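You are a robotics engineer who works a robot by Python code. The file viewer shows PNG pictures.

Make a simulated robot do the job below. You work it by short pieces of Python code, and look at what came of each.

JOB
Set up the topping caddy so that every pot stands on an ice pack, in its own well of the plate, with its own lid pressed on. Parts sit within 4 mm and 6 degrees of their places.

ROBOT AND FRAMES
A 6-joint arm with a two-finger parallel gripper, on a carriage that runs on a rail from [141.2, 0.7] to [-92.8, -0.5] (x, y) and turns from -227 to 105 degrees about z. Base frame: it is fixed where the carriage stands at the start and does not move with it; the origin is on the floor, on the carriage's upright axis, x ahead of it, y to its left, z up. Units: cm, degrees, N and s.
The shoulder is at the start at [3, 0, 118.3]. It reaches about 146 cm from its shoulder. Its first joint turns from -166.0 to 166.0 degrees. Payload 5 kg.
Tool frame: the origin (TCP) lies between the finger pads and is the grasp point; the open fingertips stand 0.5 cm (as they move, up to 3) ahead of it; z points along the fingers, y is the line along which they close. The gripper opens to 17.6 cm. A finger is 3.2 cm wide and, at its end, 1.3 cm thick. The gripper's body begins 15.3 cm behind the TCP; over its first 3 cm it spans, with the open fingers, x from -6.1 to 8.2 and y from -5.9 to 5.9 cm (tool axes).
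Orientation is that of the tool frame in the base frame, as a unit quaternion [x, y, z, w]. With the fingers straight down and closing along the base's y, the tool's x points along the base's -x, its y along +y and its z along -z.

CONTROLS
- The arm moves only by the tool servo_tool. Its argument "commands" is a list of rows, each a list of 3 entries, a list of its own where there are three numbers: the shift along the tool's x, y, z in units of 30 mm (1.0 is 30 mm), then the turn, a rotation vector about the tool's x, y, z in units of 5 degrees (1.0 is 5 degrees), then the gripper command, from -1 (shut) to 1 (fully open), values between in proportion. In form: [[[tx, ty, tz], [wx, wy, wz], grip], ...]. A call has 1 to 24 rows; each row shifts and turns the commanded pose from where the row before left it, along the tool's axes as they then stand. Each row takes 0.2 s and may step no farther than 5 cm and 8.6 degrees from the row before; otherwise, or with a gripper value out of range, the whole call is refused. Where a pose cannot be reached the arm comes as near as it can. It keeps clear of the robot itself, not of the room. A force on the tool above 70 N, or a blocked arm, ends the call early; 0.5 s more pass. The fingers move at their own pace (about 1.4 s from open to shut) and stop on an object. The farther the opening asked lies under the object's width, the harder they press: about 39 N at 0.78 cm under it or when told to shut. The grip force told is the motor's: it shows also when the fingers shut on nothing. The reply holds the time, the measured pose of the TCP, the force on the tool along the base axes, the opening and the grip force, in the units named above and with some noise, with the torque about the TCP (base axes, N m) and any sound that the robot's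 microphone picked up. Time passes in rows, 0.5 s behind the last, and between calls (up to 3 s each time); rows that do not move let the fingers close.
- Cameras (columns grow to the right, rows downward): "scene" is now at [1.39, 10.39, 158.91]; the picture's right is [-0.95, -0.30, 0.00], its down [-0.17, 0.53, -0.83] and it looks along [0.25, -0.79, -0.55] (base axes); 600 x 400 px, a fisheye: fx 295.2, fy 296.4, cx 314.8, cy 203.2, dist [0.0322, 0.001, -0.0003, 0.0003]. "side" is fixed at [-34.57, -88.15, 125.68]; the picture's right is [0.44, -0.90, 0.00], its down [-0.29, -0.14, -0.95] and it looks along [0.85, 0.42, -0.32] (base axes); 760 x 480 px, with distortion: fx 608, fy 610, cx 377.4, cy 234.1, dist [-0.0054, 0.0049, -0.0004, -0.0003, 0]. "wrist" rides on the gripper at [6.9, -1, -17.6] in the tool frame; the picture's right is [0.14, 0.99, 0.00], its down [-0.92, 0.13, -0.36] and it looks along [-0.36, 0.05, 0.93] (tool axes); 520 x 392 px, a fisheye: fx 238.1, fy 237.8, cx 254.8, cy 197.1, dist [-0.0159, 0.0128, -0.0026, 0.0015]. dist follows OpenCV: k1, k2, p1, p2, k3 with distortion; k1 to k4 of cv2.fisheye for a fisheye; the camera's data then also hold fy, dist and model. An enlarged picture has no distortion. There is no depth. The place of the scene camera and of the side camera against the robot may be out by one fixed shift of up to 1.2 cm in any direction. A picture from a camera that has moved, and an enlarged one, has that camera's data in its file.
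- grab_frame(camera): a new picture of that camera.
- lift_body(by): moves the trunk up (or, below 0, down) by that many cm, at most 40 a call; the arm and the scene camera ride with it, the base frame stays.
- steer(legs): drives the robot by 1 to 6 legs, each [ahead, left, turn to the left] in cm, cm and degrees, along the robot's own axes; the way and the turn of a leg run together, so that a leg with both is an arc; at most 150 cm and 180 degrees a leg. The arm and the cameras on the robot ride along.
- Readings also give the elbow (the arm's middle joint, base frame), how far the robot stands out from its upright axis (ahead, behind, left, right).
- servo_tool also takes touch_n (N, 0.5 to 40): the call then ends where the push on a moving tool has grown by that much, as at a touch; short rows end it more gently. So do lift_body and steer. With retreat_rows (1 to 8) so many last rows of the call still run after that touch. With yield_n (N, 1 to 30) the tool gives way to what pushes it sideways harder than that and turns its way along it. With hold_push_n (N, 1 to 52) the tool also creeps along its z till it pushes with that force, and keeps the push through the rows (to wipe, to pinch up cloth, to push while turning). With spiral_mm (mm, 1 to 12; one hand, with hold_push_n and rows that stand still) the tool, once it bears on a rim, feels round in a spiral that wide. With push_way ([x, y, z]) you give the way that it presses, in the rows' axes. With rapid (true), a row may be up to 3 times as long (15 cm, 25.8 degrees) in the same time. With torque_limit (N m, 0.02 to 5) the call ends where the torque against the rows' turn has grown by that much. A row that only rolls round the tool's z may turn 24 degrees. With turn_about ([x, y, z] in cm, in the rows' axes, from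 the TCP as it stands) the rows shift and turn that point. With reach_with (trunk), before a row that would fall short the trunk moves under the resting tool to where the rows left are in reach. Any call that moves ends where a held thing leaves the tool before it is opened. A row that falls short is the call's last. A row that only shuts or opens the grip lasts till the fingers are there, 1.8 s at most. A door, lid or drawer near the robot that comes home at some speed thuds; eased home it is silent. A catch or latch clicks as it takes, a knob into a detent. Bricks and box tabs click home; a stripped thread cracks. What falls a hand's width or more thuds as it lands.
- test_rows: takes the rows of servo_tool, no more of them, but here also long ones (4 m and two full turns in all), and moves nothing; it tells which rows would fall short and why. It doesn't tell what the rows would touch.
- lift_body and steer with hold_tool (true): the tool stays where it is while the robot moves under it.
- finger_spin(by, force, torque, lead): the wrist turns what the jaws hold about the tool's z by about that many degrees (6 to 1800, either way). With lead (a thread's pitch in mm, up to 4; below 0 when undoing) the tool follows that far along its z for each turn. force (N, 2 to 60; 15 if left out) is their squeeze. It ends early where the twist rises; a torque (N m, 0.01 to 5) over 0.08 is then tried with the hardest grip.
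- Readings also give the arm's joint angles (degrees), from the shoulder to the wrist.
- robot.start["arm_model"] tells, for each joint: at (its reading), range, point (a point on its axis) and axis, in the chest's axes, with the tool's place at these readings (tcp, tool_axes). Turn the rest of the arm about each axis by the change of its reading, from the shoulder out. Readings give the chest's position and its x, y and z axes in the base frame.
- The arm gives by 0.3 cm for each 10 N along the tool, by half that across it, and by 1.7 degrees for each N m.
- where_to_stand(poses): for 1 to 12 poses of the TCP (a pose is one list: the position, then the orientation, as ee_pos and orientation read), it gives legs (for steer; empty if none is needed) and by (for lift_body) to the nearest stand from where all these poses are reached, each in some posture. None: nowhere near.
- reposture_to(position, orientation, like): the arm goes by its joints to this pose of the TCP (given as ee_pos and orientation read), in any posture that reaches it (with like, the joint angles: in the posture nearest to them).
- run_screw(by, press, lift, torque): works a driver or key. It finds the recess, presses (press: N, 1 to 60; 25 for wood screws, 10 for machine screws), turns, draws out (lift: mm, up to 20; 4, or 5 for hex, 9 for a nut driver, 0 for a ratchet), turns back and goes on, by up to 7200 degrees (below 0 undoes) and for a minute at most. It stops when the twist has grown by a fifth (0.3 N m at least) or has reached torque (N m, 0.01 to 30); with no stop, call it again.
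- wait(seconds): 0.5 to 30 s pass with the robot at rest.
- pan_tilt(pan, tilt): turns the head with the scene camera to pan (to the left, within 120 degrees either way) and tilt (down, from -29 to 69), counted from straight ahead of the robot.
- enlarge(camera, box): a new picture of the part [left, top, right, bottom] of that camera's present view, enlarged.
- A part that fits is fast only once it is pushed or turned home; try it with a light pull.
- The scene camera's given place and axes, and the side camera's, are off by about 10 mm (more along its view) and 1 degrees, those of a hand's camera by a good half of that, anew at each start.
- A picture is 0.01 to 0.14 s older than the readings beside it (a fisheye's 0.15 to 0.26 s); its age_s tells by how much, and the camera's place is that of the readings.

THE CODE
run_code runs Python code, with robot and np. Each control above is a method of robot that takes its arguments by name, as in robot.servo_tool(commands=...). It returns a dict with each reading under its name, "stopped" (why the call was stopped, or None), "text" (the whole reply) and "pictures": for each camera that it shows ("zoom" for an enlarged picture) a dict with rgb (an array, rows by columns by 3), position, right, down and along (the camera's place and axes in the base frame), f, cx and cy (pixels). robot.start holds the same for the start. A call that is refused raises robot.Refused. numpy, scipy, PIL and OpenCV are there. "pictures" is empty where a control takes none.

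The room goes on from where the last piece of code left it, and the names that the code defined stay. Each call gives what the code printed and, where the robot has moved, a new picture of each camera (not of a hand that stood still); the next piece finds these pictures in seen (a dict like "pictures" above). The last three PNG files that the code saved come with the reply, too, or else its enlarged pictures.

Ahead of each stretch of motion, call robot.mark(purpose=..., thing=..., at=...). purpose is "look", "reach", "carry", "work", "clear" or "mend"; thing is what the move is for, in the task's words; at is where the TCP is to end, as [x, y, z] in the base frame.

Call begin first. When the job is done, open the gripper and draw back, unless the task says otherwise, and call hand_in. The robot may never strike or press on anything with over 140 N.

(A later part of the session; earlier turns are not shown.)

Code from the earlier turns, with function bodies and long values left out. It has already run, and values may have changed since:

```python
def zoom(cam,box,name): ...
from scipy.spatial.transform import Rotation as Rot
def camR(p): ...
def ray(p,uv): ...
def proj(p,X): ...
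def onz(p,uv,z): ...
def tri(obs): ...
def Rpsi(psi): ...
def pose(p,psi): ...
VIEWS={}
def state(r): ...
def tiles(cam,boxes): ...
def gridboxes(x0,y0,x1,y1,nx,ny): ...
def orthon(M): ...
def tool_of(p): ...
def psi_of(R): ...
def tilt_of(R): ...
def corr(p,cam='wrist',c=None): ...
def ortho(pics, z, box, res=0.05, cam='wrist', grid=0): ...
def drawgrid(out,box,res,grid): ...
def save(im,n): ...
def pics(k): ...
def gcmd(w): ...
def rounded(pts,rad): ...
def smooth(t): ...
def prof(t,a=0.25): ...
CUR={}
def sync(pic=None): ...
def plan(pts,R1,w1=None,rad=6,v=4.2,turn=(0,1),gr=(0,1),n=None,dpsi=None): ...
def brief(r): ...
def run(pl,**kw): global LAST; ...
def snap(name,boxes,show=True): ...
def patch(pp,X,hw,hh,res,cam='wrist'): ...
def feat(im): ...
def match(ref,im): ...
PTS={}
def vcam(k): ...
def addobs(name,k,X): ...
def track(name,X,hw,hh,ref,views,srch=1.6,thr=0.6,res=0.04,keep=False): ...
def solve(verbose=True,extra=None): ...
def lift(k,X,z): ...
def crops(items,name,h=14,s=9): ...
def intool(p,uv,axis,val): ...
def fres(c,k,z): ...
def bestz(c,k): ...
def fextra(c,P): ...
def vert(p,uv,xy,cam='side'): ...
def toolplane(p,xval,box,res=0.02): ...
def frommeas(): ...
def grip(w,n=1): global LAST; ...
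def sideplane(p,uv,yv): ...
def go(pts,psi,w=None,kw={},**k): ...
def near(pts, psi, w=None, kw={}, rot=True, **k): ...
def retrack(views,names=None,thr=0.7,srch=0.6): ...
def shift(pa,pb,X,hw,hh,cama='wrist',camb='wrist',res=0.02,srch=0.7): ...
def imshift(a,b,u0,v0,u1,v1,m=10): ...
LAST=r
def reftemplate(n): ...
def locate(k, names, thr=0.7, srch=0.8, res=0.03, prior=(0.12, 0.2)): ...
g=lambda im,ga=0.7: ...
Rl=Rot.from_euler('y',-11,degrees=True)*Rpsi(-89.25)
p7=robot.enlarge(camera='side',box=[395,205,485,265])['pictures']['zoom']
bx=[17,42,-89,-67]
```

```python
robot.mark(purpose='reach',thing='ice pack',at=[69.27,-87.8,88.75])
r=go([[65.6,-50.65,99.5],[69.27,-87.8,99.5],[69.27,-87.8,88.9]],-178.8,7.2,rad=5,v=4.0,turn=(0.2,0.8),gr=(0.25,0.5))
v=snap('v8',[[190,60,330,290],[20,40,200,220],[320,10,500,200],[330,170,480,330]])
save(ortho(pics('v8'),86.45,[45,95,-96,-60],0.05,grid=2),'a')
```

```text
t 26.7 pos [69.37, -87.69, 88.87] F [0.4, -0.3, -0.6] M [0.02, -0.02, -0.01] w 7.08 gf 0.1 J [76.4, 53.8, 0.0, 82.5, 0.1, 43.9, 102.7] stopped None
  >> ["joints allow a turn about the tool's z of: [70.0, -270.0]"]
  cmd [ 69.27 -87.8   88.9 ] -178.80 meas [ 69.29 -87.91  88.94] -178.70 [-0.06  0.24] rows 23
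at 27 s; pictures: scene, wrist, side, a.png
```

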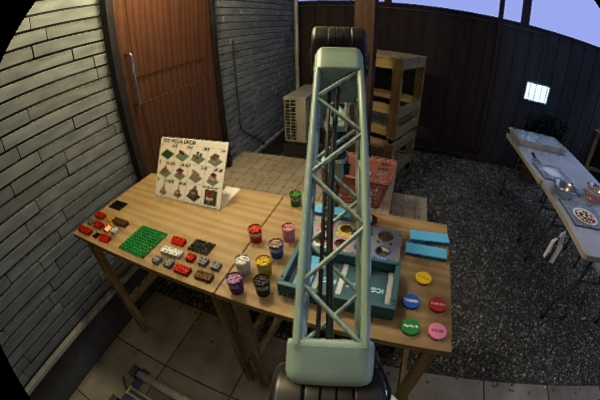

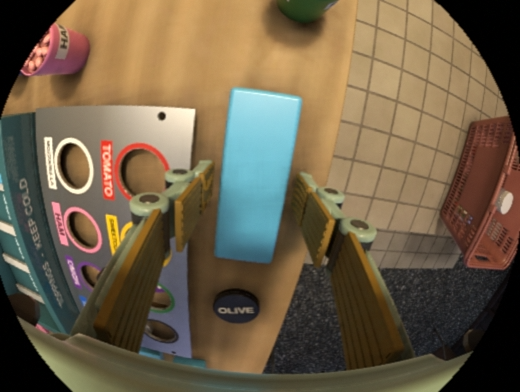

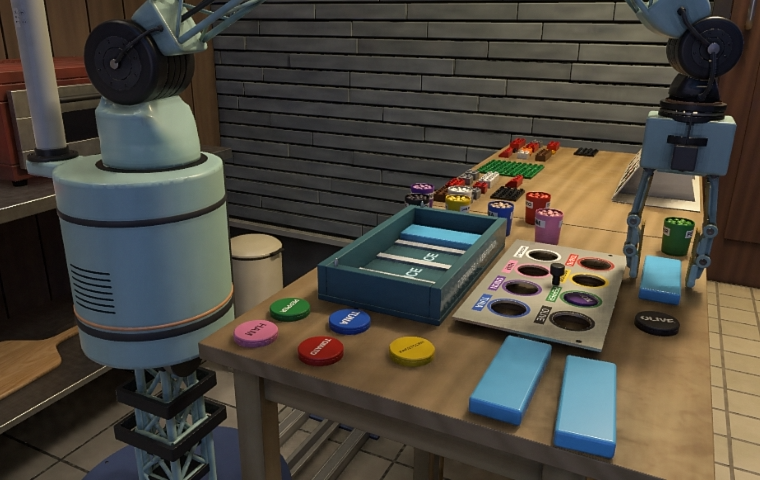

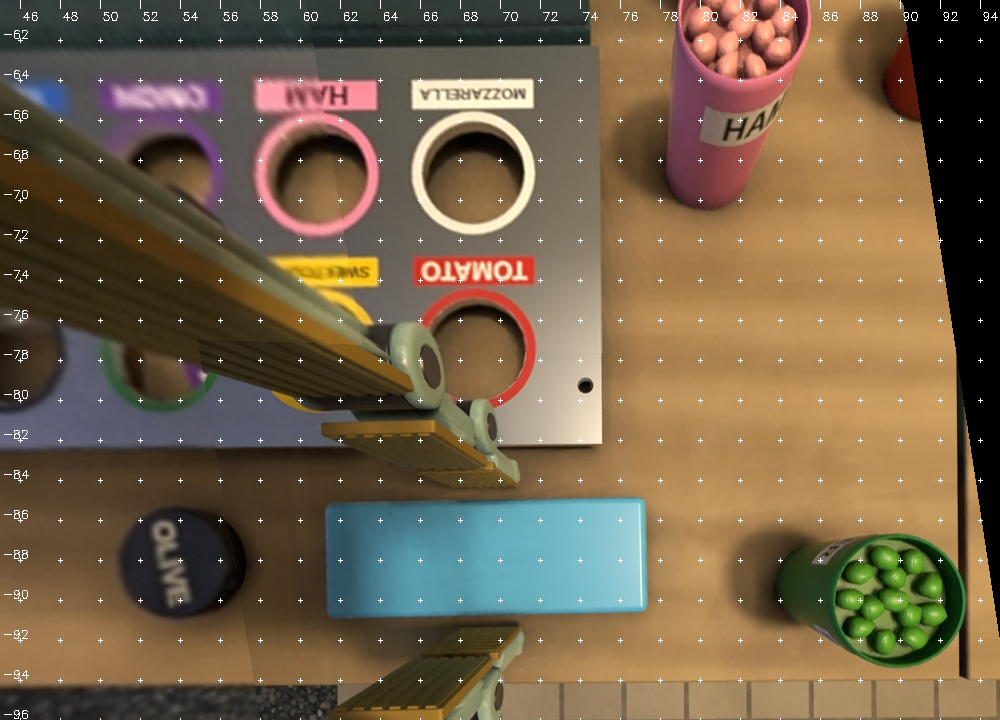

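```python
p8=zoom('side',[610,230,720,310],'a')
retrack(['v8'],thr=.7)
retrack(['v6','v7'],thr=.7)
solve(False,extra=fextra)
```

```text
a (479, 760, 3) {'position': array([-34.57, -88.15, 125.68]), 'right': array([ 0.44, -0.9 ,  0.  ]), 'down': array([-0.29, -0.14, -0.95]), 'along': array([ 0.85,  0.42, -0.32]), 'f': 3644.6, 'cx': -1346.9, 'cy': 24.1, 'age_s': 0.074}
tHam ['v8 0.75 (-0.03 -0.21)']
tMoz ['v8 0.88 (-0.06 -0.25)']
tTom ['v8 0.90 (-0.05 -0.22)']
hole2 ['v8 0.94 (-0.07 -0.25)']
lOl ['v8 0.86 (0.07 -0.15)']
hole2 ['v6 0.83 (-0.07 0.02)', 'v7 0.83 (-0.07 -0.01)']
ice1 ['v6 0.99 (0.04 -0.07)', 'v7 0.99 (0.05 -0.08)']
ice2 ['v6 0.99 (0.03 -0.07)', 'v7 0.99 (0.03 -0.08)']
ice3 ['v6 0.71 (0.03 -0.09)', 'v7 0.81 (0.03 -0.08)']
pSw4 ['v6 0.70 (0.11 0.01)']
pMo4 ['v6 0.76 (0.13 0.02)']
pOn4 ['v6 0.74 (0.14 0.04)']
cornP ['v6 0.90 (0.09 0.05)', 'v7 0.89 (0.09 0.05)']
wrist [ 0.14  0.13  0.72 -0.46 -0.19  0.1 ] sd [0.05 0.05 0.07 0.1  0.11 0.11]
side [-0.35  0.66  1.18  0.03 -0.53 -0.53] sd [0.4  0.52 0.35 0.3  0.22 0.25]
side 12 rms 0.013 max 0.020 ice3 
start 21 rms 0.010 max 0.022 pSw4 [-0.03 -0.   -0.03 -0.07 -0.05  0.07]
v1 12 rms 0.012 max 0.022 hole2 [ 0.01  0.01  0.01 -0.02  0.03  0.03]
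v2 6 rms 0.013 max 0.017 lOl [-0.03  0.04 -0.02 -0.   -0.02  0.01]
v3 2 rms 0.015 max 0.016 hole2 [ 0.02  0.04 -0.01 -0.01  0.01 -0.01]
v4 17 rms 0.018 max 0.054 hole2 [0.06 0.   0.03 0.12 0.08 0.04]
v5 10 rms 0.012 max 0.018 hole2 [-0.12 -0.05  0.03 -0.07  0.04 -0.03]
v5b 10 rms 0.014 max 0.028 hole2 [-0.02  0.01  0.03  0.04 -0.26 -0.13]
v6 8 rms 0.008 max 0.014 cornP [-0.   -0.02  0.01 -0.   -0.03 -0.02]
v7 5 rms 0.005 max 0.008 ice1 [-0.01 -0.01  0.    0.02 -0.03  0.01]
v8 5 rms 0.011 max 0.015 hole2 [-0.06 -0.   -0.08 -0.02 -0.03  0.01]
at 27 s; pictures: a.png
```

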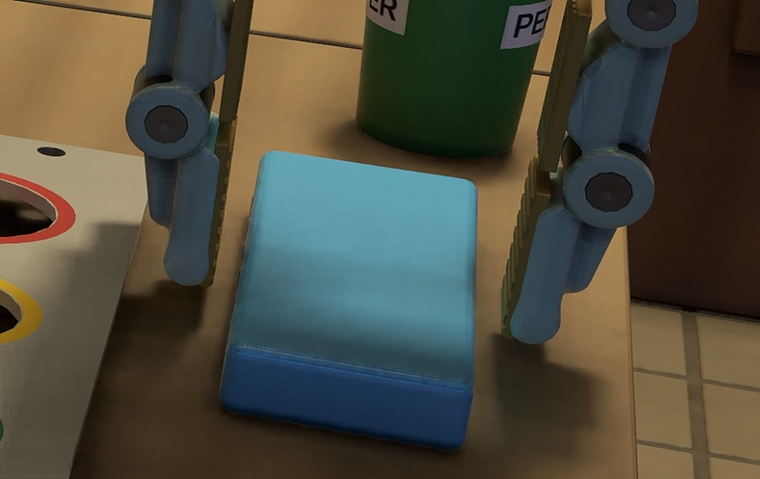

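```python
def close(w,d=(0,0,0)):
    global LAST
    rows=[]
    if np.any(d): rows.append([[float(x) for x in CUR['R'].inv().apply(d)/3],[0,0,0],gcmd(CUR['w'])]); CUR['p']=CUR['p']+d
    rows.append([[0,0,0],[0,0,0],gcmd(w)])
    r=robot.servo_tool(commands=rows); LAST=r; CUR['w']=w; brief(r); sync(r['pictures'].get('wrist'))
    print('  meas',CUR['meas'],'%.2f'%psi_of(CUR['Rmeas']),tilt_of(CUR['Rmeas'])); return r
r=close(4.6,np.array([0,0,-0.12]))
assert 5.6<r['grip_width']<6
print([ (n,PTS[n]) for n in('ice1','ice2','ice3','ice4')])
robot.mark(purpose='carry',thing='ice pack',at=[60.2,-50.65,95.5])
r=go([[69.27,-87.8,99],[60.2,-50.65,99],[60.2,-50.65,95.5]],-89.25,rad=6,v=3.8,turn=(0.2,0.9))
TRAYF=['ice1','ice2','ice3','cornP','tMoz','tHam','tOn','tTom','tSw','hole2','pSw4','pMo4','pOl4','pOn4','lTu','lPe','lSw']
v=snap('v9',[[30,70,210,220],[190,60,330,290],[320,55,480,210],[150,240,340,340]])
locate('v9',TRAYF)
save(g(ortho(pics('v9'),86.35,[44,78,-66,-39],0.035,grid=1)),'b')
```

```text
t 27.5 pos [69.29, -87.75, 88.75] F [-0.1, -0.1, 0.1] M [-0.03, -0.09, -0.03] w 5.78 gf 38.5 J [76.4, 53.9, 0.0, 82.6, 0.0, 43.7, 102.8] stopped None
  >> ["joints allow a turn about the tool's z of: [70.0, -270.0]"]
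  meas [ 69.24 -87.66  88.82] -178.72 [-0.11  0.22]
[('ice1', array([ 44.52, -50.9 ,  85.85])), ('ice2', array([ 52.29, -50.76,  85.87])), ('ice3', array([ 60.18, -50.6 ,  85.89])), ('ice4', array([ 68.01, -50.56,  85.89]))]
t 31.8 pos [60.11, -50.58, 95.45] F [0.3, 0.0, -2.3] M [-0.01, 0.0, -0.02] w 5.78 gf 38.7 J [76.2, 29.1, 0.0, 135.4, -0.2, 15.6, 13.6] stopped None
  >> ["joints allow a turn about the tool's z of: [160.0, -180.0]"]
  cmd [ 60.2  -50.65  95.5 ] -89.25 meas [ 60.09 -50.43  95.46] -89.15 [-0.04  0.02] rows 20
locate v9 [-0.03 -0.17  0.16  0.13 -0.02 -0.05] {'ice1': 0.01, 'ice2': 0.01, 'cornP': 0.03, 'tMoz': 0.01, 'tHam': 0.01, 'tOn': 0.02, 'tTom': 0.0, 'tSw': 0.02, 'hole2': 0.05, 'pMo4': 0.03, 'pOn4': 0.02, 'lPe': 0.03, 'lSw': 0.02} 
  true [ 60.06 -50.6   95.62] -89.20 [-0.02  0.14]
at 32 s; pictures: scene, wrist, side, b.png
```

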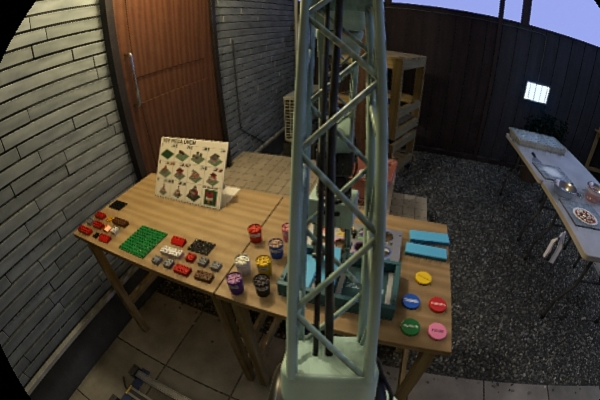

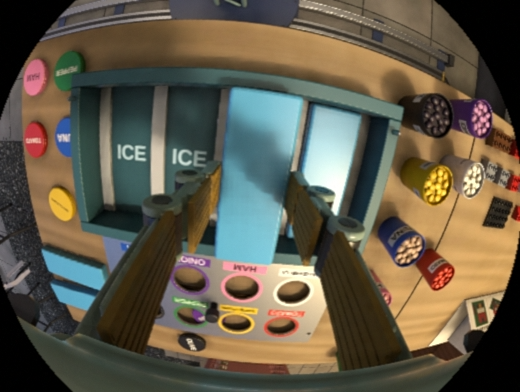

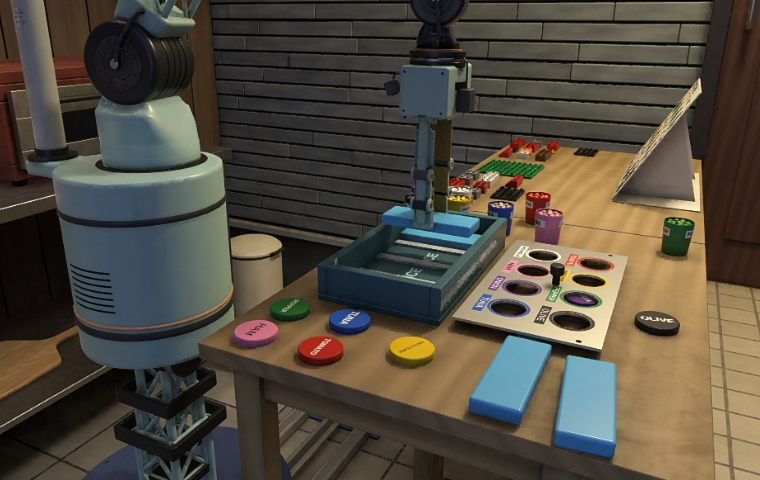

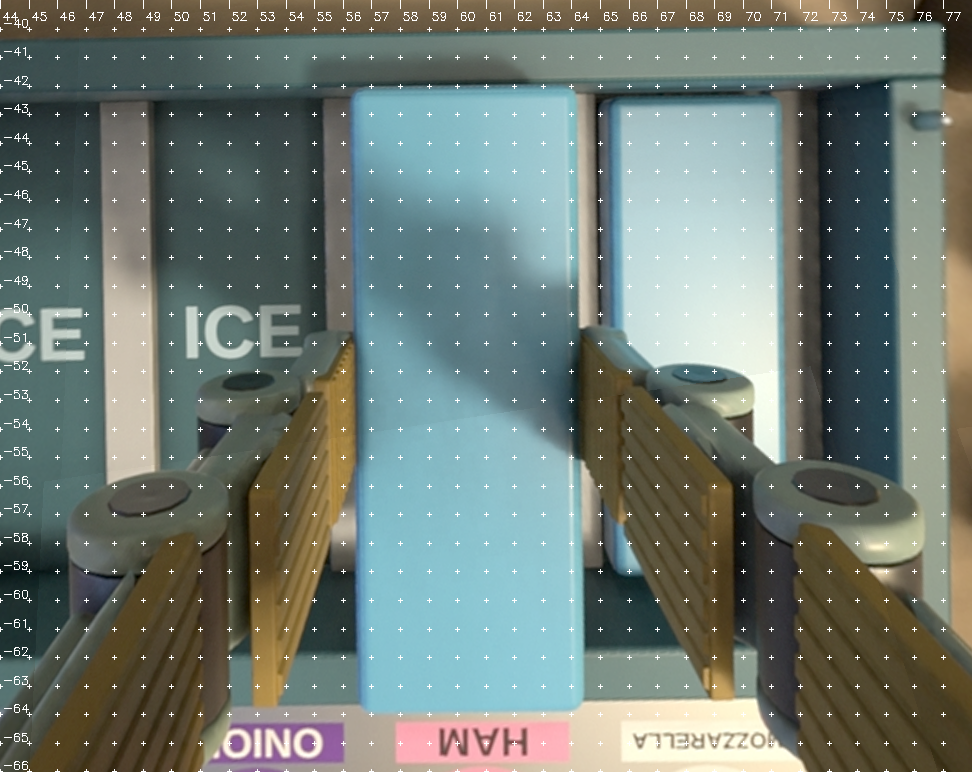

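```python
def inhand(k,corners,zapp,dz):
    tp,tR=VIEWS[k]['tool']; Q=np.array([lift(k,[x,y,zapp],tp[2]-dz) for x,y in corners])
    a=Q[2]+Q[3]-Q[0]-Q[1]; print('centre',Q.mean(0),'sides',np.linalg.norm(Q-np.roll(Q,1,0),axis=1),'yaw',np.degrees(np.arctan2(a[1],a[0])),'in tool',tR.inv().apply(Q.mean(0)-tp)); return Q.mean(0),np.degrees(np.arctan2(a[1],a[0]))
c,yaw=inhand('v9',[(56.3,-42.1),(64.15,-41.98),(64.38,-63.85),(56.55,-64.0)],86.35,2.3)
def rel(ds,dpsi=0,w=None,kw={},R=None,**k):
    R1=Rot.from_euler('z',dpsi,degrees=True)*CUR['R'] if R is None else R
    pl=plan([CUR['p']+np.array(d,float) for d in ds],R1,w,**k); off=CUR['meas']-CUR['p']
    r=run(pl,**kw)
    if r['stopped']:
        # the command now lies on the path, as far as the tool got
        rows,P,Rs,W=pl; z=CUR['meas'][2]-off[2]; i=np.argsort(P[:,2])
        CUR['p']=np.array([np.interp(z,P[i,2],P[i,0]),np.interp(z,P[i,2],P[i,1]),z]); print('  cmd now',CUR['p'])
    return r
d=np.array([60.18,-50.62])-c[:2]; print(d)
robot.mark(purpose='carry',thing='ice pack',at=[60.18,-50.62,90.0])
r=rel([[d[0],d[1],-2],[d[0],d[1],-5.85]],v=0.8,rad=0.5,kw=dict(touch_n=5))
p7=robot.enlarge(camera='side',box=[375,205,485,275])['pictures']['zoom']; save(g(p7['rgb']),'c')
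```

```text
centre [ 60.04 -50.61  93.32] sides [16.05  5.75 16.03  5.74] yaw -89.37169587017176 in tool [-0.02 -0.02  2.3 ]
[ 0.14 -0.01]
t 35.2 pos [60.38, -50.57, 89.6] F [-0.4, -0.8, -0.9] M [-0.02, -0.02, -0.01] w 5.78 gf 38.4 J [75.9, 35.1, 0.0, 136.3, -0.2, 8.7, 14.0] stopped stopped in row 10: the force on the tool changed by as much as was asked; the commanded pose now lies on the row's line, as far along as the tool got
  >> ["joints allow a turn about the tool's z of: [160.0, -190.0]", "stopped in row 10: the force on the tool changed by as much as was asked; the commanded pose now lies on the row's line, as far along as the tool got"]
  cmd [ 60.34 -50.66  89.65] -89.25 meas [ 60.34 -50.43  89.83] -89.29 [-0.1   0.09] rows 10
  cmd now [ 60.34 -50.66  89.87]
at 35 s; pictures: scene, wrist, side, c.png
```

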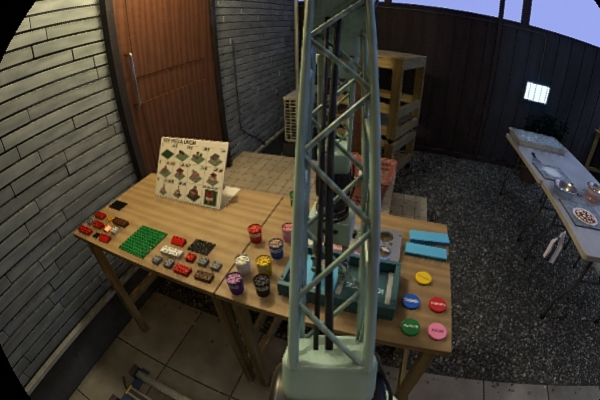

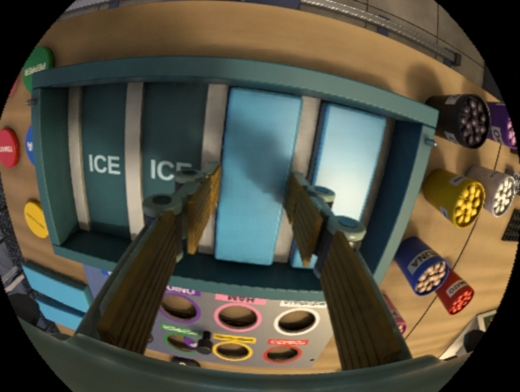

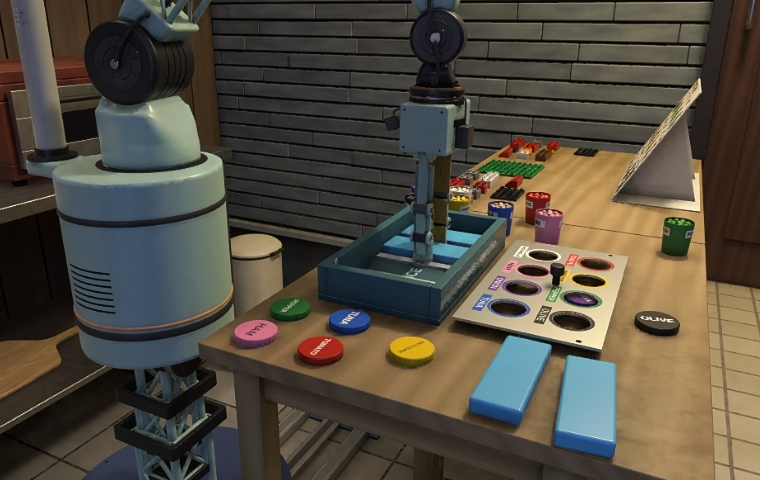

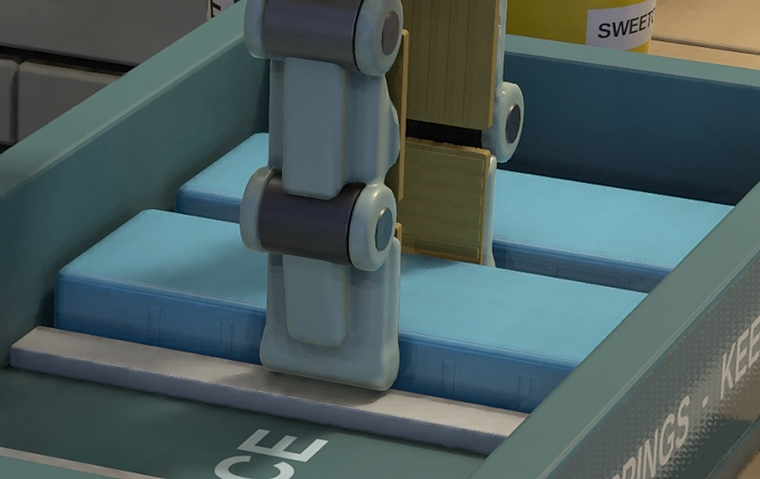

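```python
robot.mark(purpose='clear',thing='ice pack',at=[60.3,-50.6,96])
r=grip(6.3)
robot.mark(purpose='reach',thing='ice pack',at=[29.25,-73.87,88.8])
r=go([[60.3,-50.66,99.5],[29.25,-73.87,99.5],[29.25,-73.87,88.8]],-179.7,7.1,rad=5,v=4.0,turn=(0.2,0.8),gr=(0.25,0.5))
v=snap('v10',[[190,60,330,290],[140,0,330,110],[20,40,200,220],[320,10,500,260]])
retrack(['v10'],thr=.7)
save(ortho(pics('v10'),86.45,[17,60,-92,-56],0.045,grid=1),'a')
```

```text
t 35.7 pos [60.38, -50.58, 89.61] F [0.1, -0.5, 0.2] M [-0.03, 0.03, -0.02] w 6.27 gf 0.0 J [75.9, 35.1, 0.0, 136.3, -0.3, 8.7, 14.0] stopped None
  >> ['mean force: [-0.06, 0.1, -0.35]', "joints allow a turn about the tool's z of: [160.0, -190.0]"]
  meas [ 60.34 -50.44  89.84] -89.28 [-0.1   0.06]
t 40.8 pos [29.16, -73.69, 88.63] F [-0.3, -0.8, 0.4] M [-0.02, 0.01, 0.0] w 7.02 gf 0.0 J [104.2, 45.3, 0.0, 105.5, -0.1, 29.3, 76.0] stopped None
  >> ["joints allow a turn about the tool's z of: [90.0, -250.0]"]
  cmd [ 29.25 -73.87  88.8 ] -179.70 meas [ 29.17 -73.66  88.59] -179.63 [-0.11  0.13] rows 23
lOl ['v10 0.97 (0.07 0.10)']
tTu ['v10 0.89 (-0.03 0.14)']
tOl ['v10 0.85 (0.01 0.17)']
ice1 ['v10 0.97 (-0.05 -0.06)']
lTu ['v10 0.96 (0.02 0.02)']
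lTo ['v10 0.91 (0.12 0.06)']
lPe ['v10 0.93 (0.03 -0.17)']
lHa ['v10 0.95 (0.14 -0.11)']
lSw ['v10 0.93 (0.03 0.11)']
at 41 s; pictures: scene, wrist, side, a.png
```

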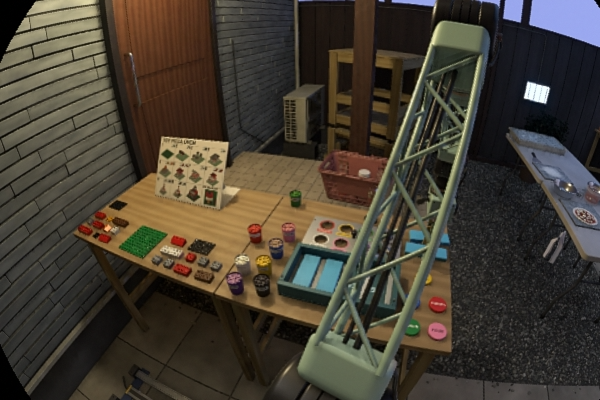

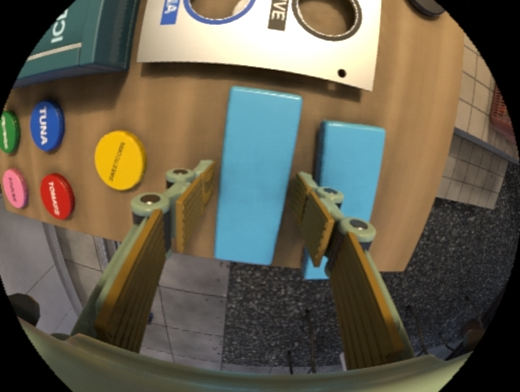

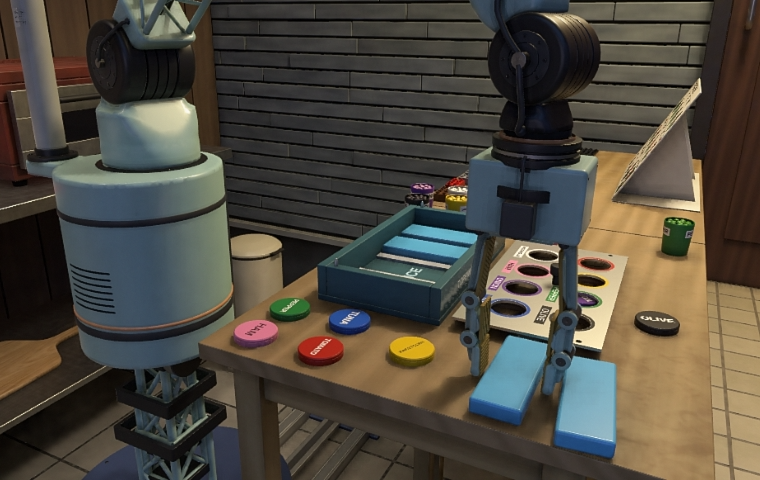

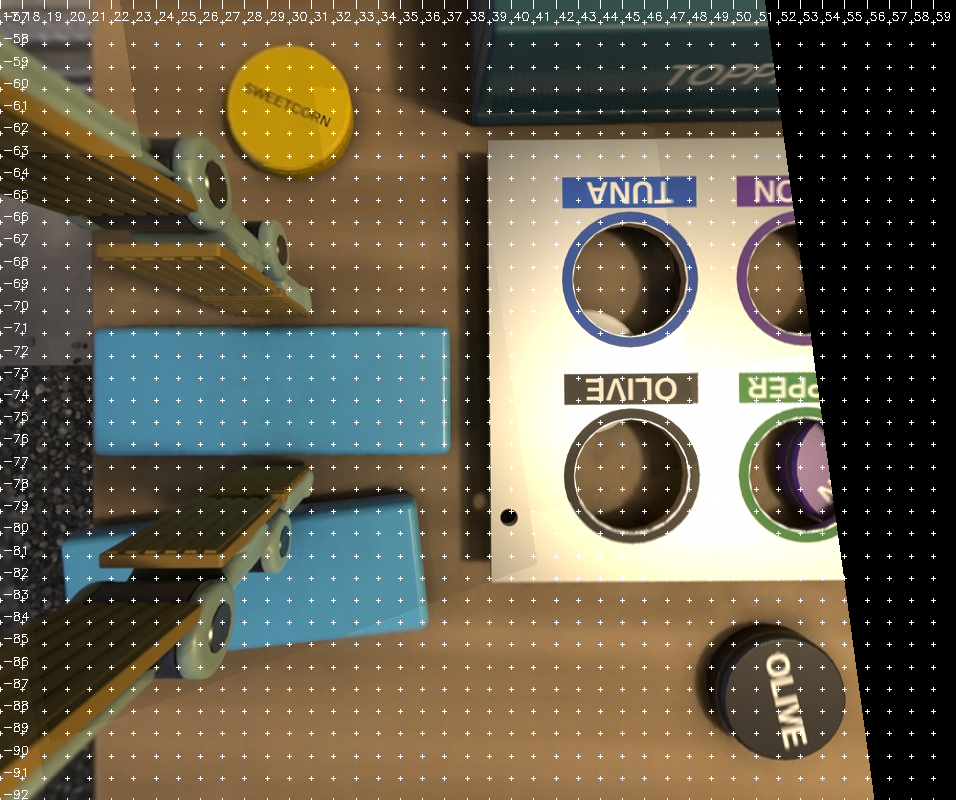

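```python
track('hole1',[39.85,-79.25,86.45],.6,.6,'v10',['start','side','v9'],srch=.6)
retrack(['v9'],thr=.7)
solve(False,extra=fextra)
locate('v10',['lOl','tTu','tOl','ice1','lTu','lTo','lPe','lHa','lSw','hole1'])
robot.mark(purpose='reach',thing='ice pack',at=[29.25,-73.8,88.7])
r=close(4.6)
assert 5.6<r['grip_width']<6
Rl=Rot.from_euler('y',11,degrees=True)*Rpsi(-89.25)
tgt=np.array([44.49,-50.83,86.5])-Rl.apply([0,0,4.05]); print(tgt)
robot.mark(purpose='carry',thing='ice pack',at=(tgt+[0,0,5.2]).tolist())
r=go([[29.25,-73.87,99],[tgt[0],tgt[1],99],tgt+[0,0,5.2]],Rl,rad=6,v=3.8,turn=(0.2,0.9))
v=snap('v11',[[30,40,210,220],[190,60,330,290],[320,55,480,210],[150,240,340,340]])
locate('v11',TRAYF+['tTu','tOl','hole1','lTo','lHa'])
save(g(ortho(pics('v11'),86.35,[33,65,-66,-39],0.035,grid=1)),'b')
```

```text
tHam ['v9 0.77 (-0.03 0.00)']
tSw ['v9 0.93 (-0.06 -0.03)']
tTom ['v9 0.94 (-0.04 -0.03)']
hole2 ['v9 0.94 (0.01 -0.11)']
lOl ['v9 0.97 (-0.01 -0.03)']
tOn ['v9 0.79 (0.00 -0.05)']
ice1 ['v9 0.97 (0.02 -0.06)']
ice2 ['v9 0.95 (0.02 -0.07)']
lTo ['v9 0.97 (0.05 -0.00)']
lPe ['v9 0.95 (0.01 -0.04)']
lHa ['v9 0.93 (0.05 -0.02)']
lSw ['v9 0.95 (-0.01 -0.03)']
pMo4 ['v9 0.80 (0.05 0.01)']
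pOn4 ['v9 0.79 (0.09 0.03)']
cornP ['v9 0.88 (0.09 0.05)']
wrist [ 0.18  0.11  0.72 -0.52 -0.27  0.13] sd [0.04 0.04 0.07 0.08 0.09 0.1 ]
side [-0.63  0.44  1.41 -0.1  -0.39 -0.63] sd [0.32 0.34 0.26 0.2  0.18 0.18]
side 13 rms 0.015 max 0.028 tOl 
start 22 rms 0.016 max 0.036 lOl [-0.02 -0.01 -0.   -0.07 -0.01  0.06]
v1 12 rms 0.014 max 0.026 hole2 [ 0.    0.01  0.02 -0.01  0.04  0.03]
v10 10 rms 0.008 max 0.014 lPe [ 0.11  0.04 -0.05  0.   -0.09 -0.01]
v2 6 rms 0.018 max 0.027 lOl [-0.04  0.03 -0.03  0.02 -0.01  0.02]
v3 2 rms 0.015 max 0.016 hole2 [ 0.01  0.04 -0.02 -0.   -0.01 -0.01]
v4 17 rms 0.016 max 0.045 hole2 [0.07 0.   0.04 0.14 0.11 0.05]
v5 10 rms 0.013 max 0.022 hole2 [-0.1  -0.06  0.04 -0.08  0.05 -0.03]
v5b 10 rms 0.016 max 0.033 hole2 [-0.   -0.    0.04  0.03 -0.24 -0.12]
v6 8 rms 0.007 max 0.012 cornP [ 0.01 -0.03  0.02 -0.01 -0.01 -0.01]
v7 5 rms 0.006 max 0.009 hole2 [ 0.   -0.02  0.01  0.01 -0.01  0.01]
v8 5 rms 0.013 max 0.017 hole2 [-0.12  0.01 -0.06 -0.04 -0.03  0.03]
v9 15 rms 0.014 max 0.037 hole2 [ 0.   -0.02 -0.01  0.    0.04  0.  ]
locate v10 [-0.01 -0.08  0.06  0.1  -0.02 -0.04] {'lOl': 0.01, 'tTu': 0.01, 'tOl': 0.02, 'ice1': 0.01, 'lTu': 0.0, 'lTo': 0.01, 'lPe': 0.01, 'lHa': 0.01, 'lSw': 0.03, 'hole1': 0.01} 
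  true [ 29.16 -73.74  88.66] -179.67 [-0.09  0.23]
t 41.5 pos [29.16, -73.69, 88.63] F [0.8, 0.2, 0.9] M [0.01, 0.05, 0.05] w 5.81 gf 39.1 J [104.2, 45.3, 0.0, 105.5, 0.0, 29.3, 76.0] stopped None
  >> ['mean force: [0.22, 0.37, -0.1]', "joints allow a turn about the tool's z of: [90.0, -250.0]"]
  meas [ 29.18 -73.66  88.59] -179.63 [-0.1   0.12]
[ 45.26 -50.83  90.48]
t 46.0 pos [45.22, -50.64, 95.61] F [0.2, 0.2, -1.8] M [-0.06, -0.01, 0.01] w 5.81 gf 38.6 J [85.5, 29.2, 0.0, 136.9, -36.6, 18.7, 39.4] stopped None
  >> ["joints allow a turn about the tool's z of: [130.0, -210.0]"]
  cmd [ 45.26 -50.83  95.68] -89.26 meas [ 45.29 -50.68  95.69] -89.22 [-10.99   0.28] rows 20
locate v11 [-0.06 -0.06 -0.12 -0.09  0.05 -0.03] {'ice2': 0.02, 'cornP': 0.01, 'tOn': 0.01, 'lTu': 0.01, 'lPe': 0.02, 'tTu': 0.01, 'tOl': 0.0, 'hole1': 0.0, 'lTo': 0.02, 'lHa': 0.01} 
  true [ 45.23 -50.74  95.56] -89.25 [-11.05   0.2 ]
at 46 s; pictures: scene, wrist, side, b.png
```

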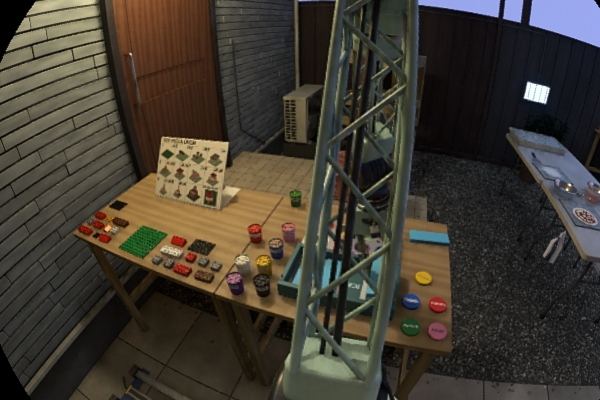

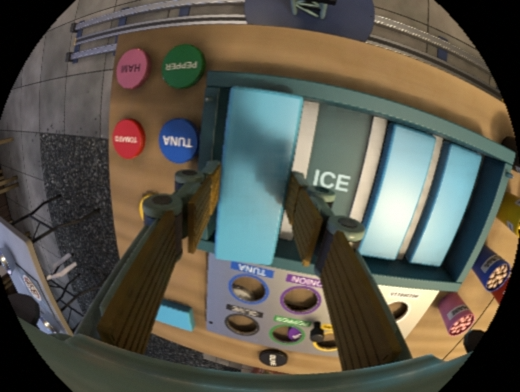

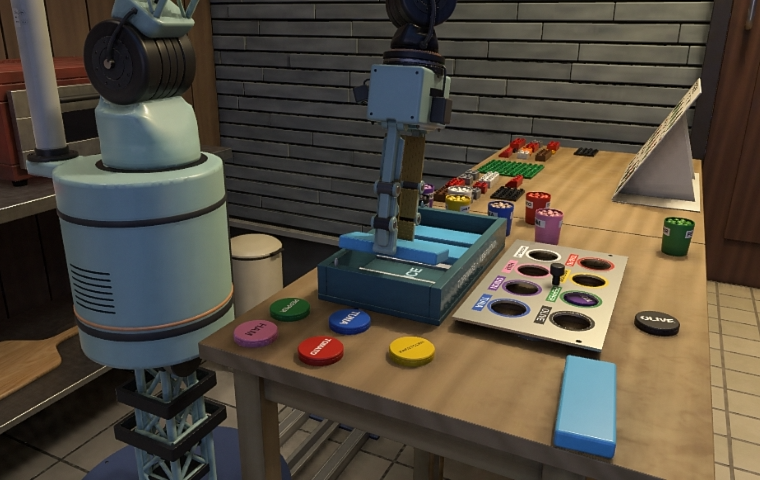

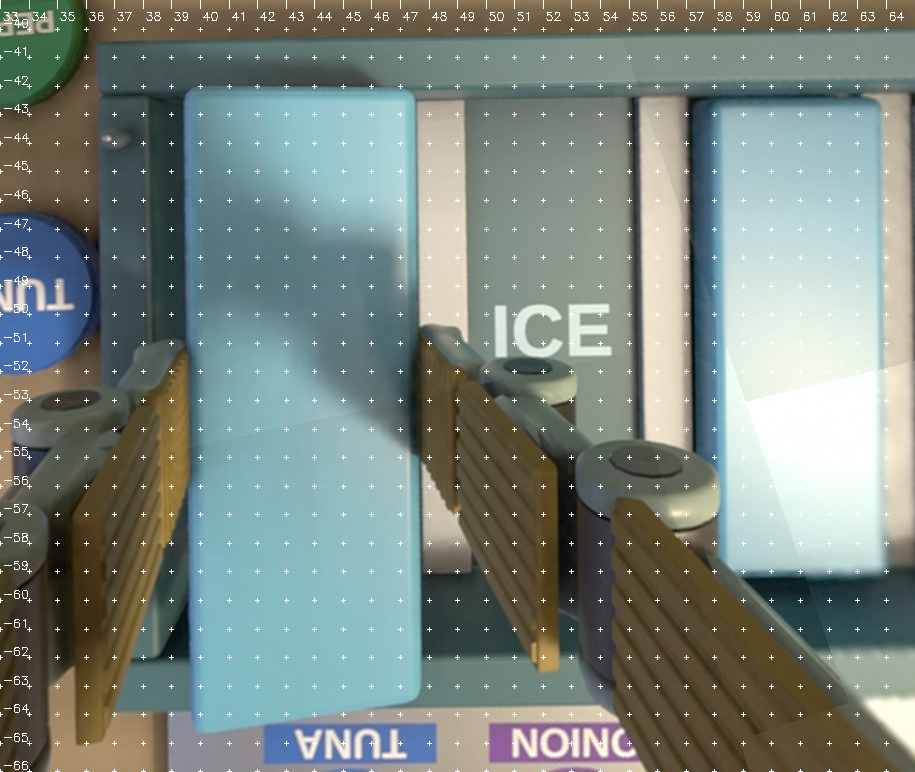

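```python
def intoolpts(k,pts,zapp,zt):
    tp,tR=VIEWS[k]['tool']; o=tR.inv().apply(corr(VIEWS[k]['wrist'])['position']-tp); out=[]
    for x,y in pts:
        d=tR.inv().apply(np.array([x,y,zapp])-tp)-o; out.append(o+d*(zt-o[2])/d[2])
    return np.array(out)
Q=intoolpts('v11',[(39.45,-42.1),(47.5,-42.15),(47.68,-63.6),(39.72,-64.72)],86.35,2.15); print(Q,Q.mean(0))
robot.mark(purpose='carry',thing='ice pack',at=[45.26,-50.83,90.45])
r=rel([[0.02,-0.06,-2],[0.02,-0.06,-5.15]],v=0.8,rad=0.5,kw=dict(touch_n=6))
p7=robot.enlarge(camera='side',box=[320,210,460,300])['pictures']['zoom']; save(g(p7['rgb']),'c')
v=snap('v12',[[170,70,370,200],[200,220,330,330]])
locate('v12',TRAYF+['tTu','tOl','hole1','lTo','lHa'])
save(g(ortho(pics('v12'),86.35,[33,58,-66,-39],0.035,grid=1)),'b')
```

```text
[[ 8.03 -2.87  2.15]
 [ 8.01  2.88  2.15]
 [-8.04  2.81  2.15]
 [-7.92 -2.92  2.15]] [ 0.02 -0.03  2.15]
t 48.7 pos [45.43, -50.71, 90.46] F [-0.2, -0.2, -1.3] M [0.01, -0.01, -0.02] w 5.81 gf 39.0 J [85.5, 34.8, 0.0, 137.7, -51.9, 14.1, 55.3] stopped None
  >> ["joints allow a turn about the tool's z of: [120.0, -230.0]"]
  cmd [ 45.28 -50.89  90.53] -89.26 meas [ 45.37 -50.82  90.53] -89.19 [-11.06   0.11] rows 9
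locate v12 [-0.05  0.04 -0.12  0.02 -0.03 -0.  ] {'ice2': 0.02, 'tOn': 0.02, 'lTu': 0.0, 'lPe': 0.02, 'tTu': 0.03, 'tOl': 0.02, 'hole1': 0.09, 'lTo': 0.02, 'lHa': 0.01} 
  true [ 45.31 -50.78  90.4 ] -89.19 [-11.04   0.13]
at 49 s; pictures: scene, wrist, side, c.png, b.png
```

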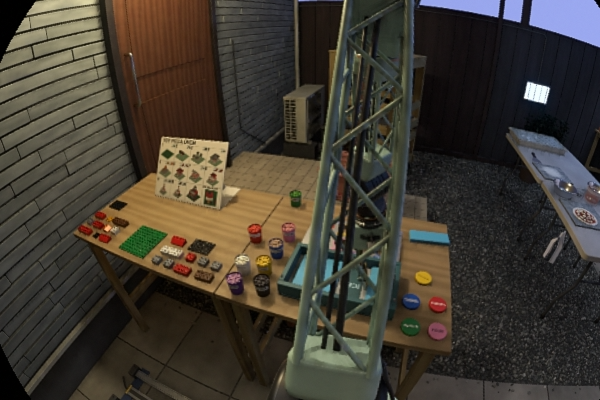

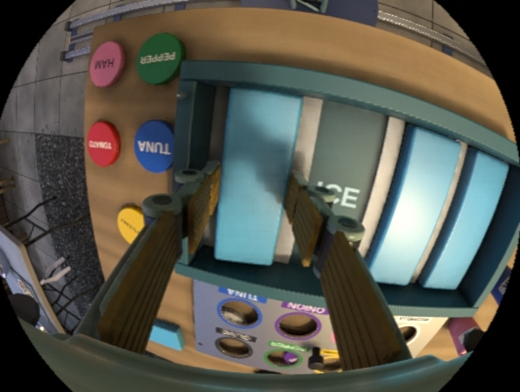

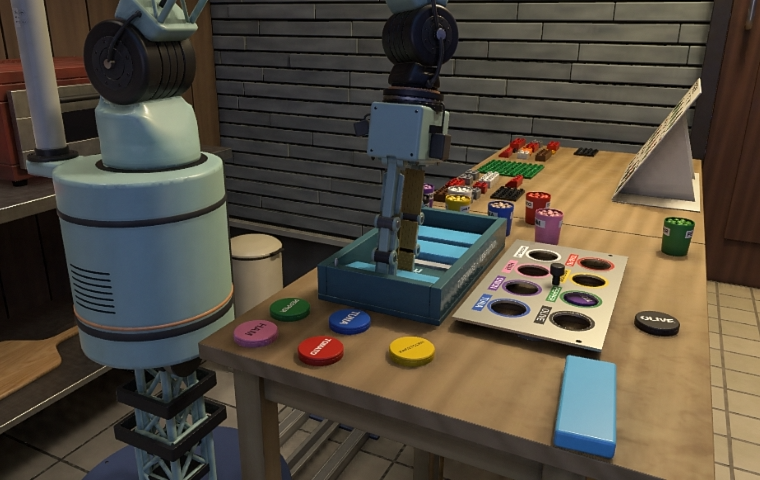

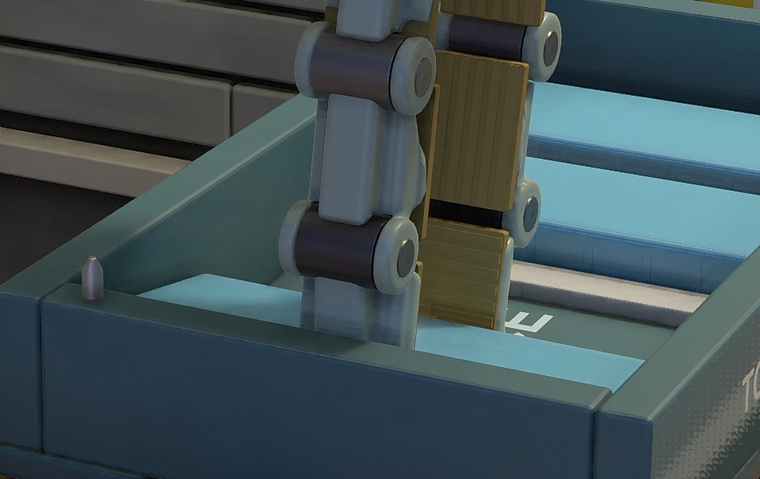

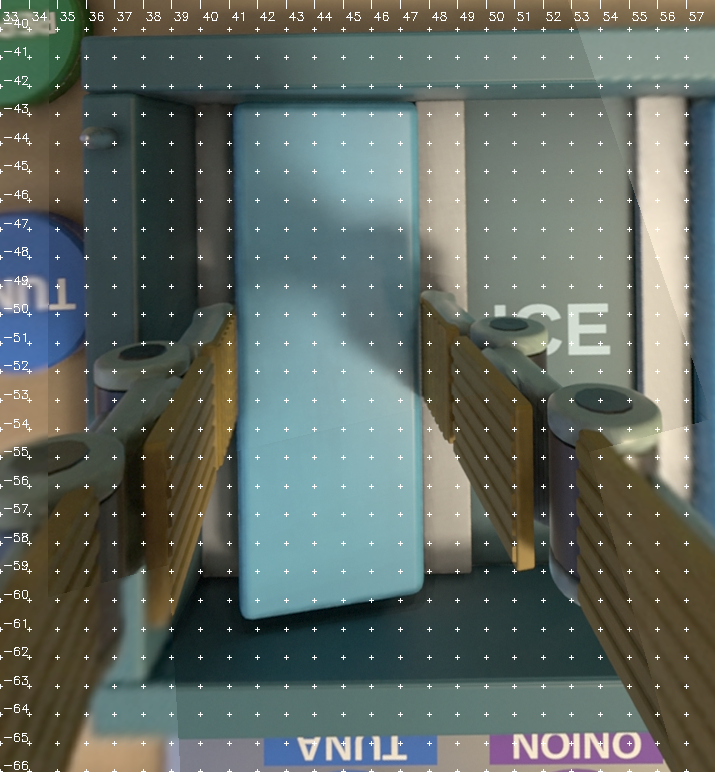

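```python
robot.mark(purpose='clear',thing='ice pack',at=[46.3,-50.8,96])
r=grip(6.25)
v=snap('v13',[[170,70,370,290]]); save(g(v['tiles'][0]['rgb']),'a')
robot.mark(purpose='reach',thing='ice pack',at=[28.0,-82.55,88.8])
r=go([[47.0,-50.9,99.5],[28.0,-82.55,99.5],[28.0,-82.55,88.85]],-173.6,7.2,rad=5,v=4.0,turn=(0.2,0.8),gr=(0.25,0.5))
v=snap('v14',[[190,60,330,290],[100,0,300,110]])
locate('v14',['lOl','tTu','tOl','lTu','lTo','lPe','lHa','lSw','hole1'])
save(ortho(pics('v14'),86.45,[17,50,-92,-66],0.04,grid=1),'b')
```

```text
t 49.3 pos [45.43, -50.72, 90.45] F [-0.3, 0.6, 0.4] M [0.01, 0.02, -0.03] w 6.22 gf 0.1 J [85.5, 34.8, 0.0, 137.7, -51.9, 14.1, 55.3] stopped None
  >> ['mean force: [0.39, 0.24, -0.7]', "joints allow a turn about the tool's z of: [120.0, -230.0]"]
  meas [ 45.38 -50.82  90.53] -89.20 [-11.05   0.11]
t 54.0 pos [27.99, -82.35, 88.65] F [0.7, -0.7, 0.7] M [0.0, 0.03, -0.01] w 7.19 gf 0.1 J [103.5, 50.1, 0.0, 92.3, -0.4, 37.7, 70.7] stopped None
  >> ["joints allow a turn about the tool's z of: [100.0, -240.0]"]
  cmd [ 28.   -82.55  88.85] -173.60 meas [ 27.98 -82.46  88.75] -173.32 [-0.29  0.19] rows 22
locate v14 [ 0.01  0.01  0.    0.   -0.    0.  ] {'hole1': 0.0} 
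  true [ 27.99 -82.45  88.75] -173.31 [-0.29  0.19]
at 54 s; pictures: scene, wrist, side, a.png, b.png
```

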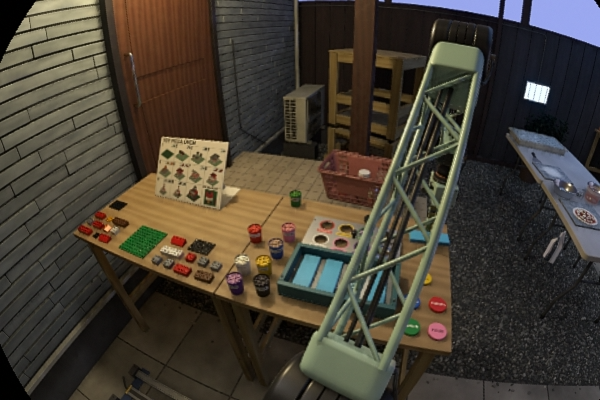

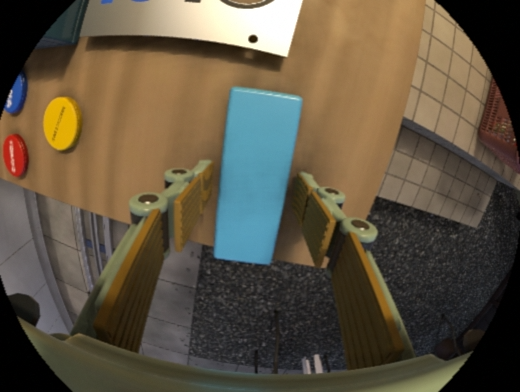

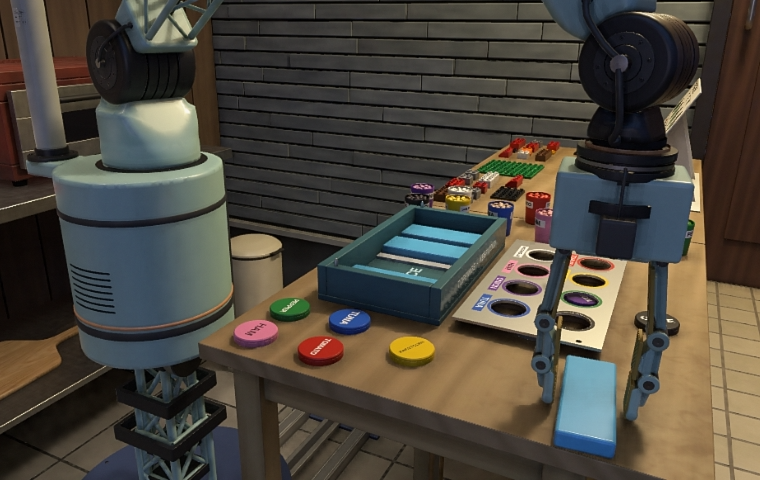

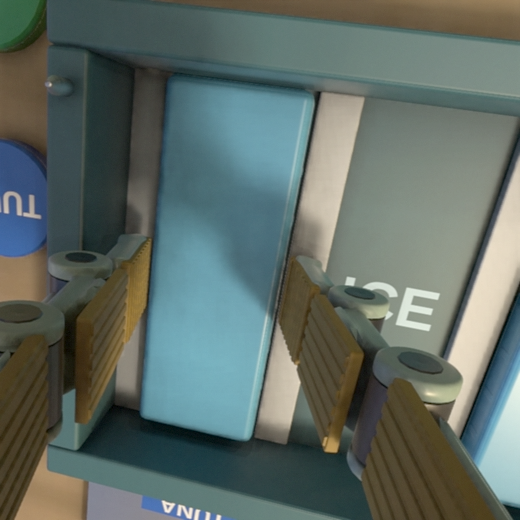

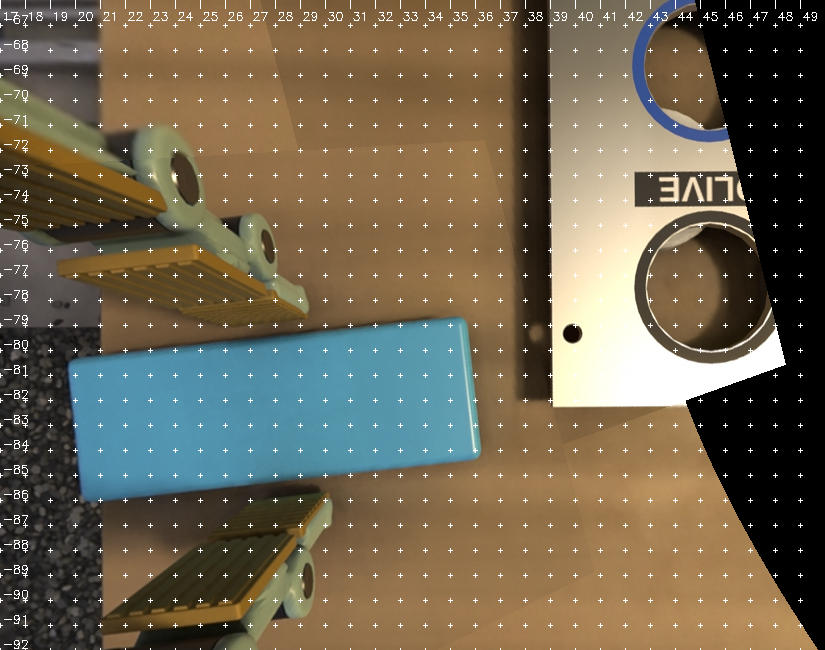

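```python
r=close(4.6)
assert 5.6<r['grip_width']<6
robot.mark(purpose='carry',thing='ice pack',at=[52.33,-50.73,95.5])
r=go([[28.0,-82.55,99],[52.33,-50.78,99],[52.33,-50.78,95.5]],-89.25,rad=6,v=3.8,turn=(0.2,0.9))
v=snap('v15',[[30,40,210,220],[190,60,330,290],[320,55,480,210],[150,240,340,340]])
TRAYF+=['tTu','tOl','hole1','lTo','lHa','lOl']
locate('v15',TRAYF)
save(g(ortho(pics('v15'),86.35,[35,75,-66,-39],0.04,grid=1)),'b')
```

```text
t 54.8 pos [27.99, -82.33, 88.67] F [0.0, 0.7, 0.7] M [-0.01, 0.0, 0.0] w 5.8 gf 38.9 J [103.5, 50.1, 0.0, 92.4, -0.4, 37.7, 70.7] stopped None
  >> ['mean force: [-0.06, 0.32, 0.09]', "joints allow a turn about the tool's z of: [100.0, -240.0]"]
  meas [ 27.98 -82.44  88.77] -173.32 [-0.3   0.17]
t 58.8 pos [52.28, -50.8, 95.29] F [0.3, -0.3, -1.6] M [-0.03, -0.01, -0.03] w 5.8 gf 38.4 J [84.8, 28.8, 0.0, 136.8, 0.1, 14.6, 4.7] stopped None
  >> ["joints allow a turn about the tool's z of: [170.0, -180.0]"]
  cmd [ 52.33 -50.78  95.5 ] -89.25 meas [ 52.27 -50.68  95.46] -89.10 [ 0.03 -0.05] rows 18
locate v15 [ 0.02 -0.07 -0.08  0.16  0.13 -0.08] {'cornP': 0.01, 'tHam': 0.01, 'tOn': 0.01, 'tSw': 0.01, 'lTu': 0.01, 'lPe': 0.01, 'lSw': 0.03, 'tTu': 0.02, 'tOl': 0.01, 'hole1': 0.0, 'lTo': 0.01, 'lHa': 0.01, 'lOl': 0.03} 
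  true [ 52.29 -50.75  95.37] -89.18 [-0.1   0.11]
at 59 s; pictures: scene, wrist, side, b.png
```

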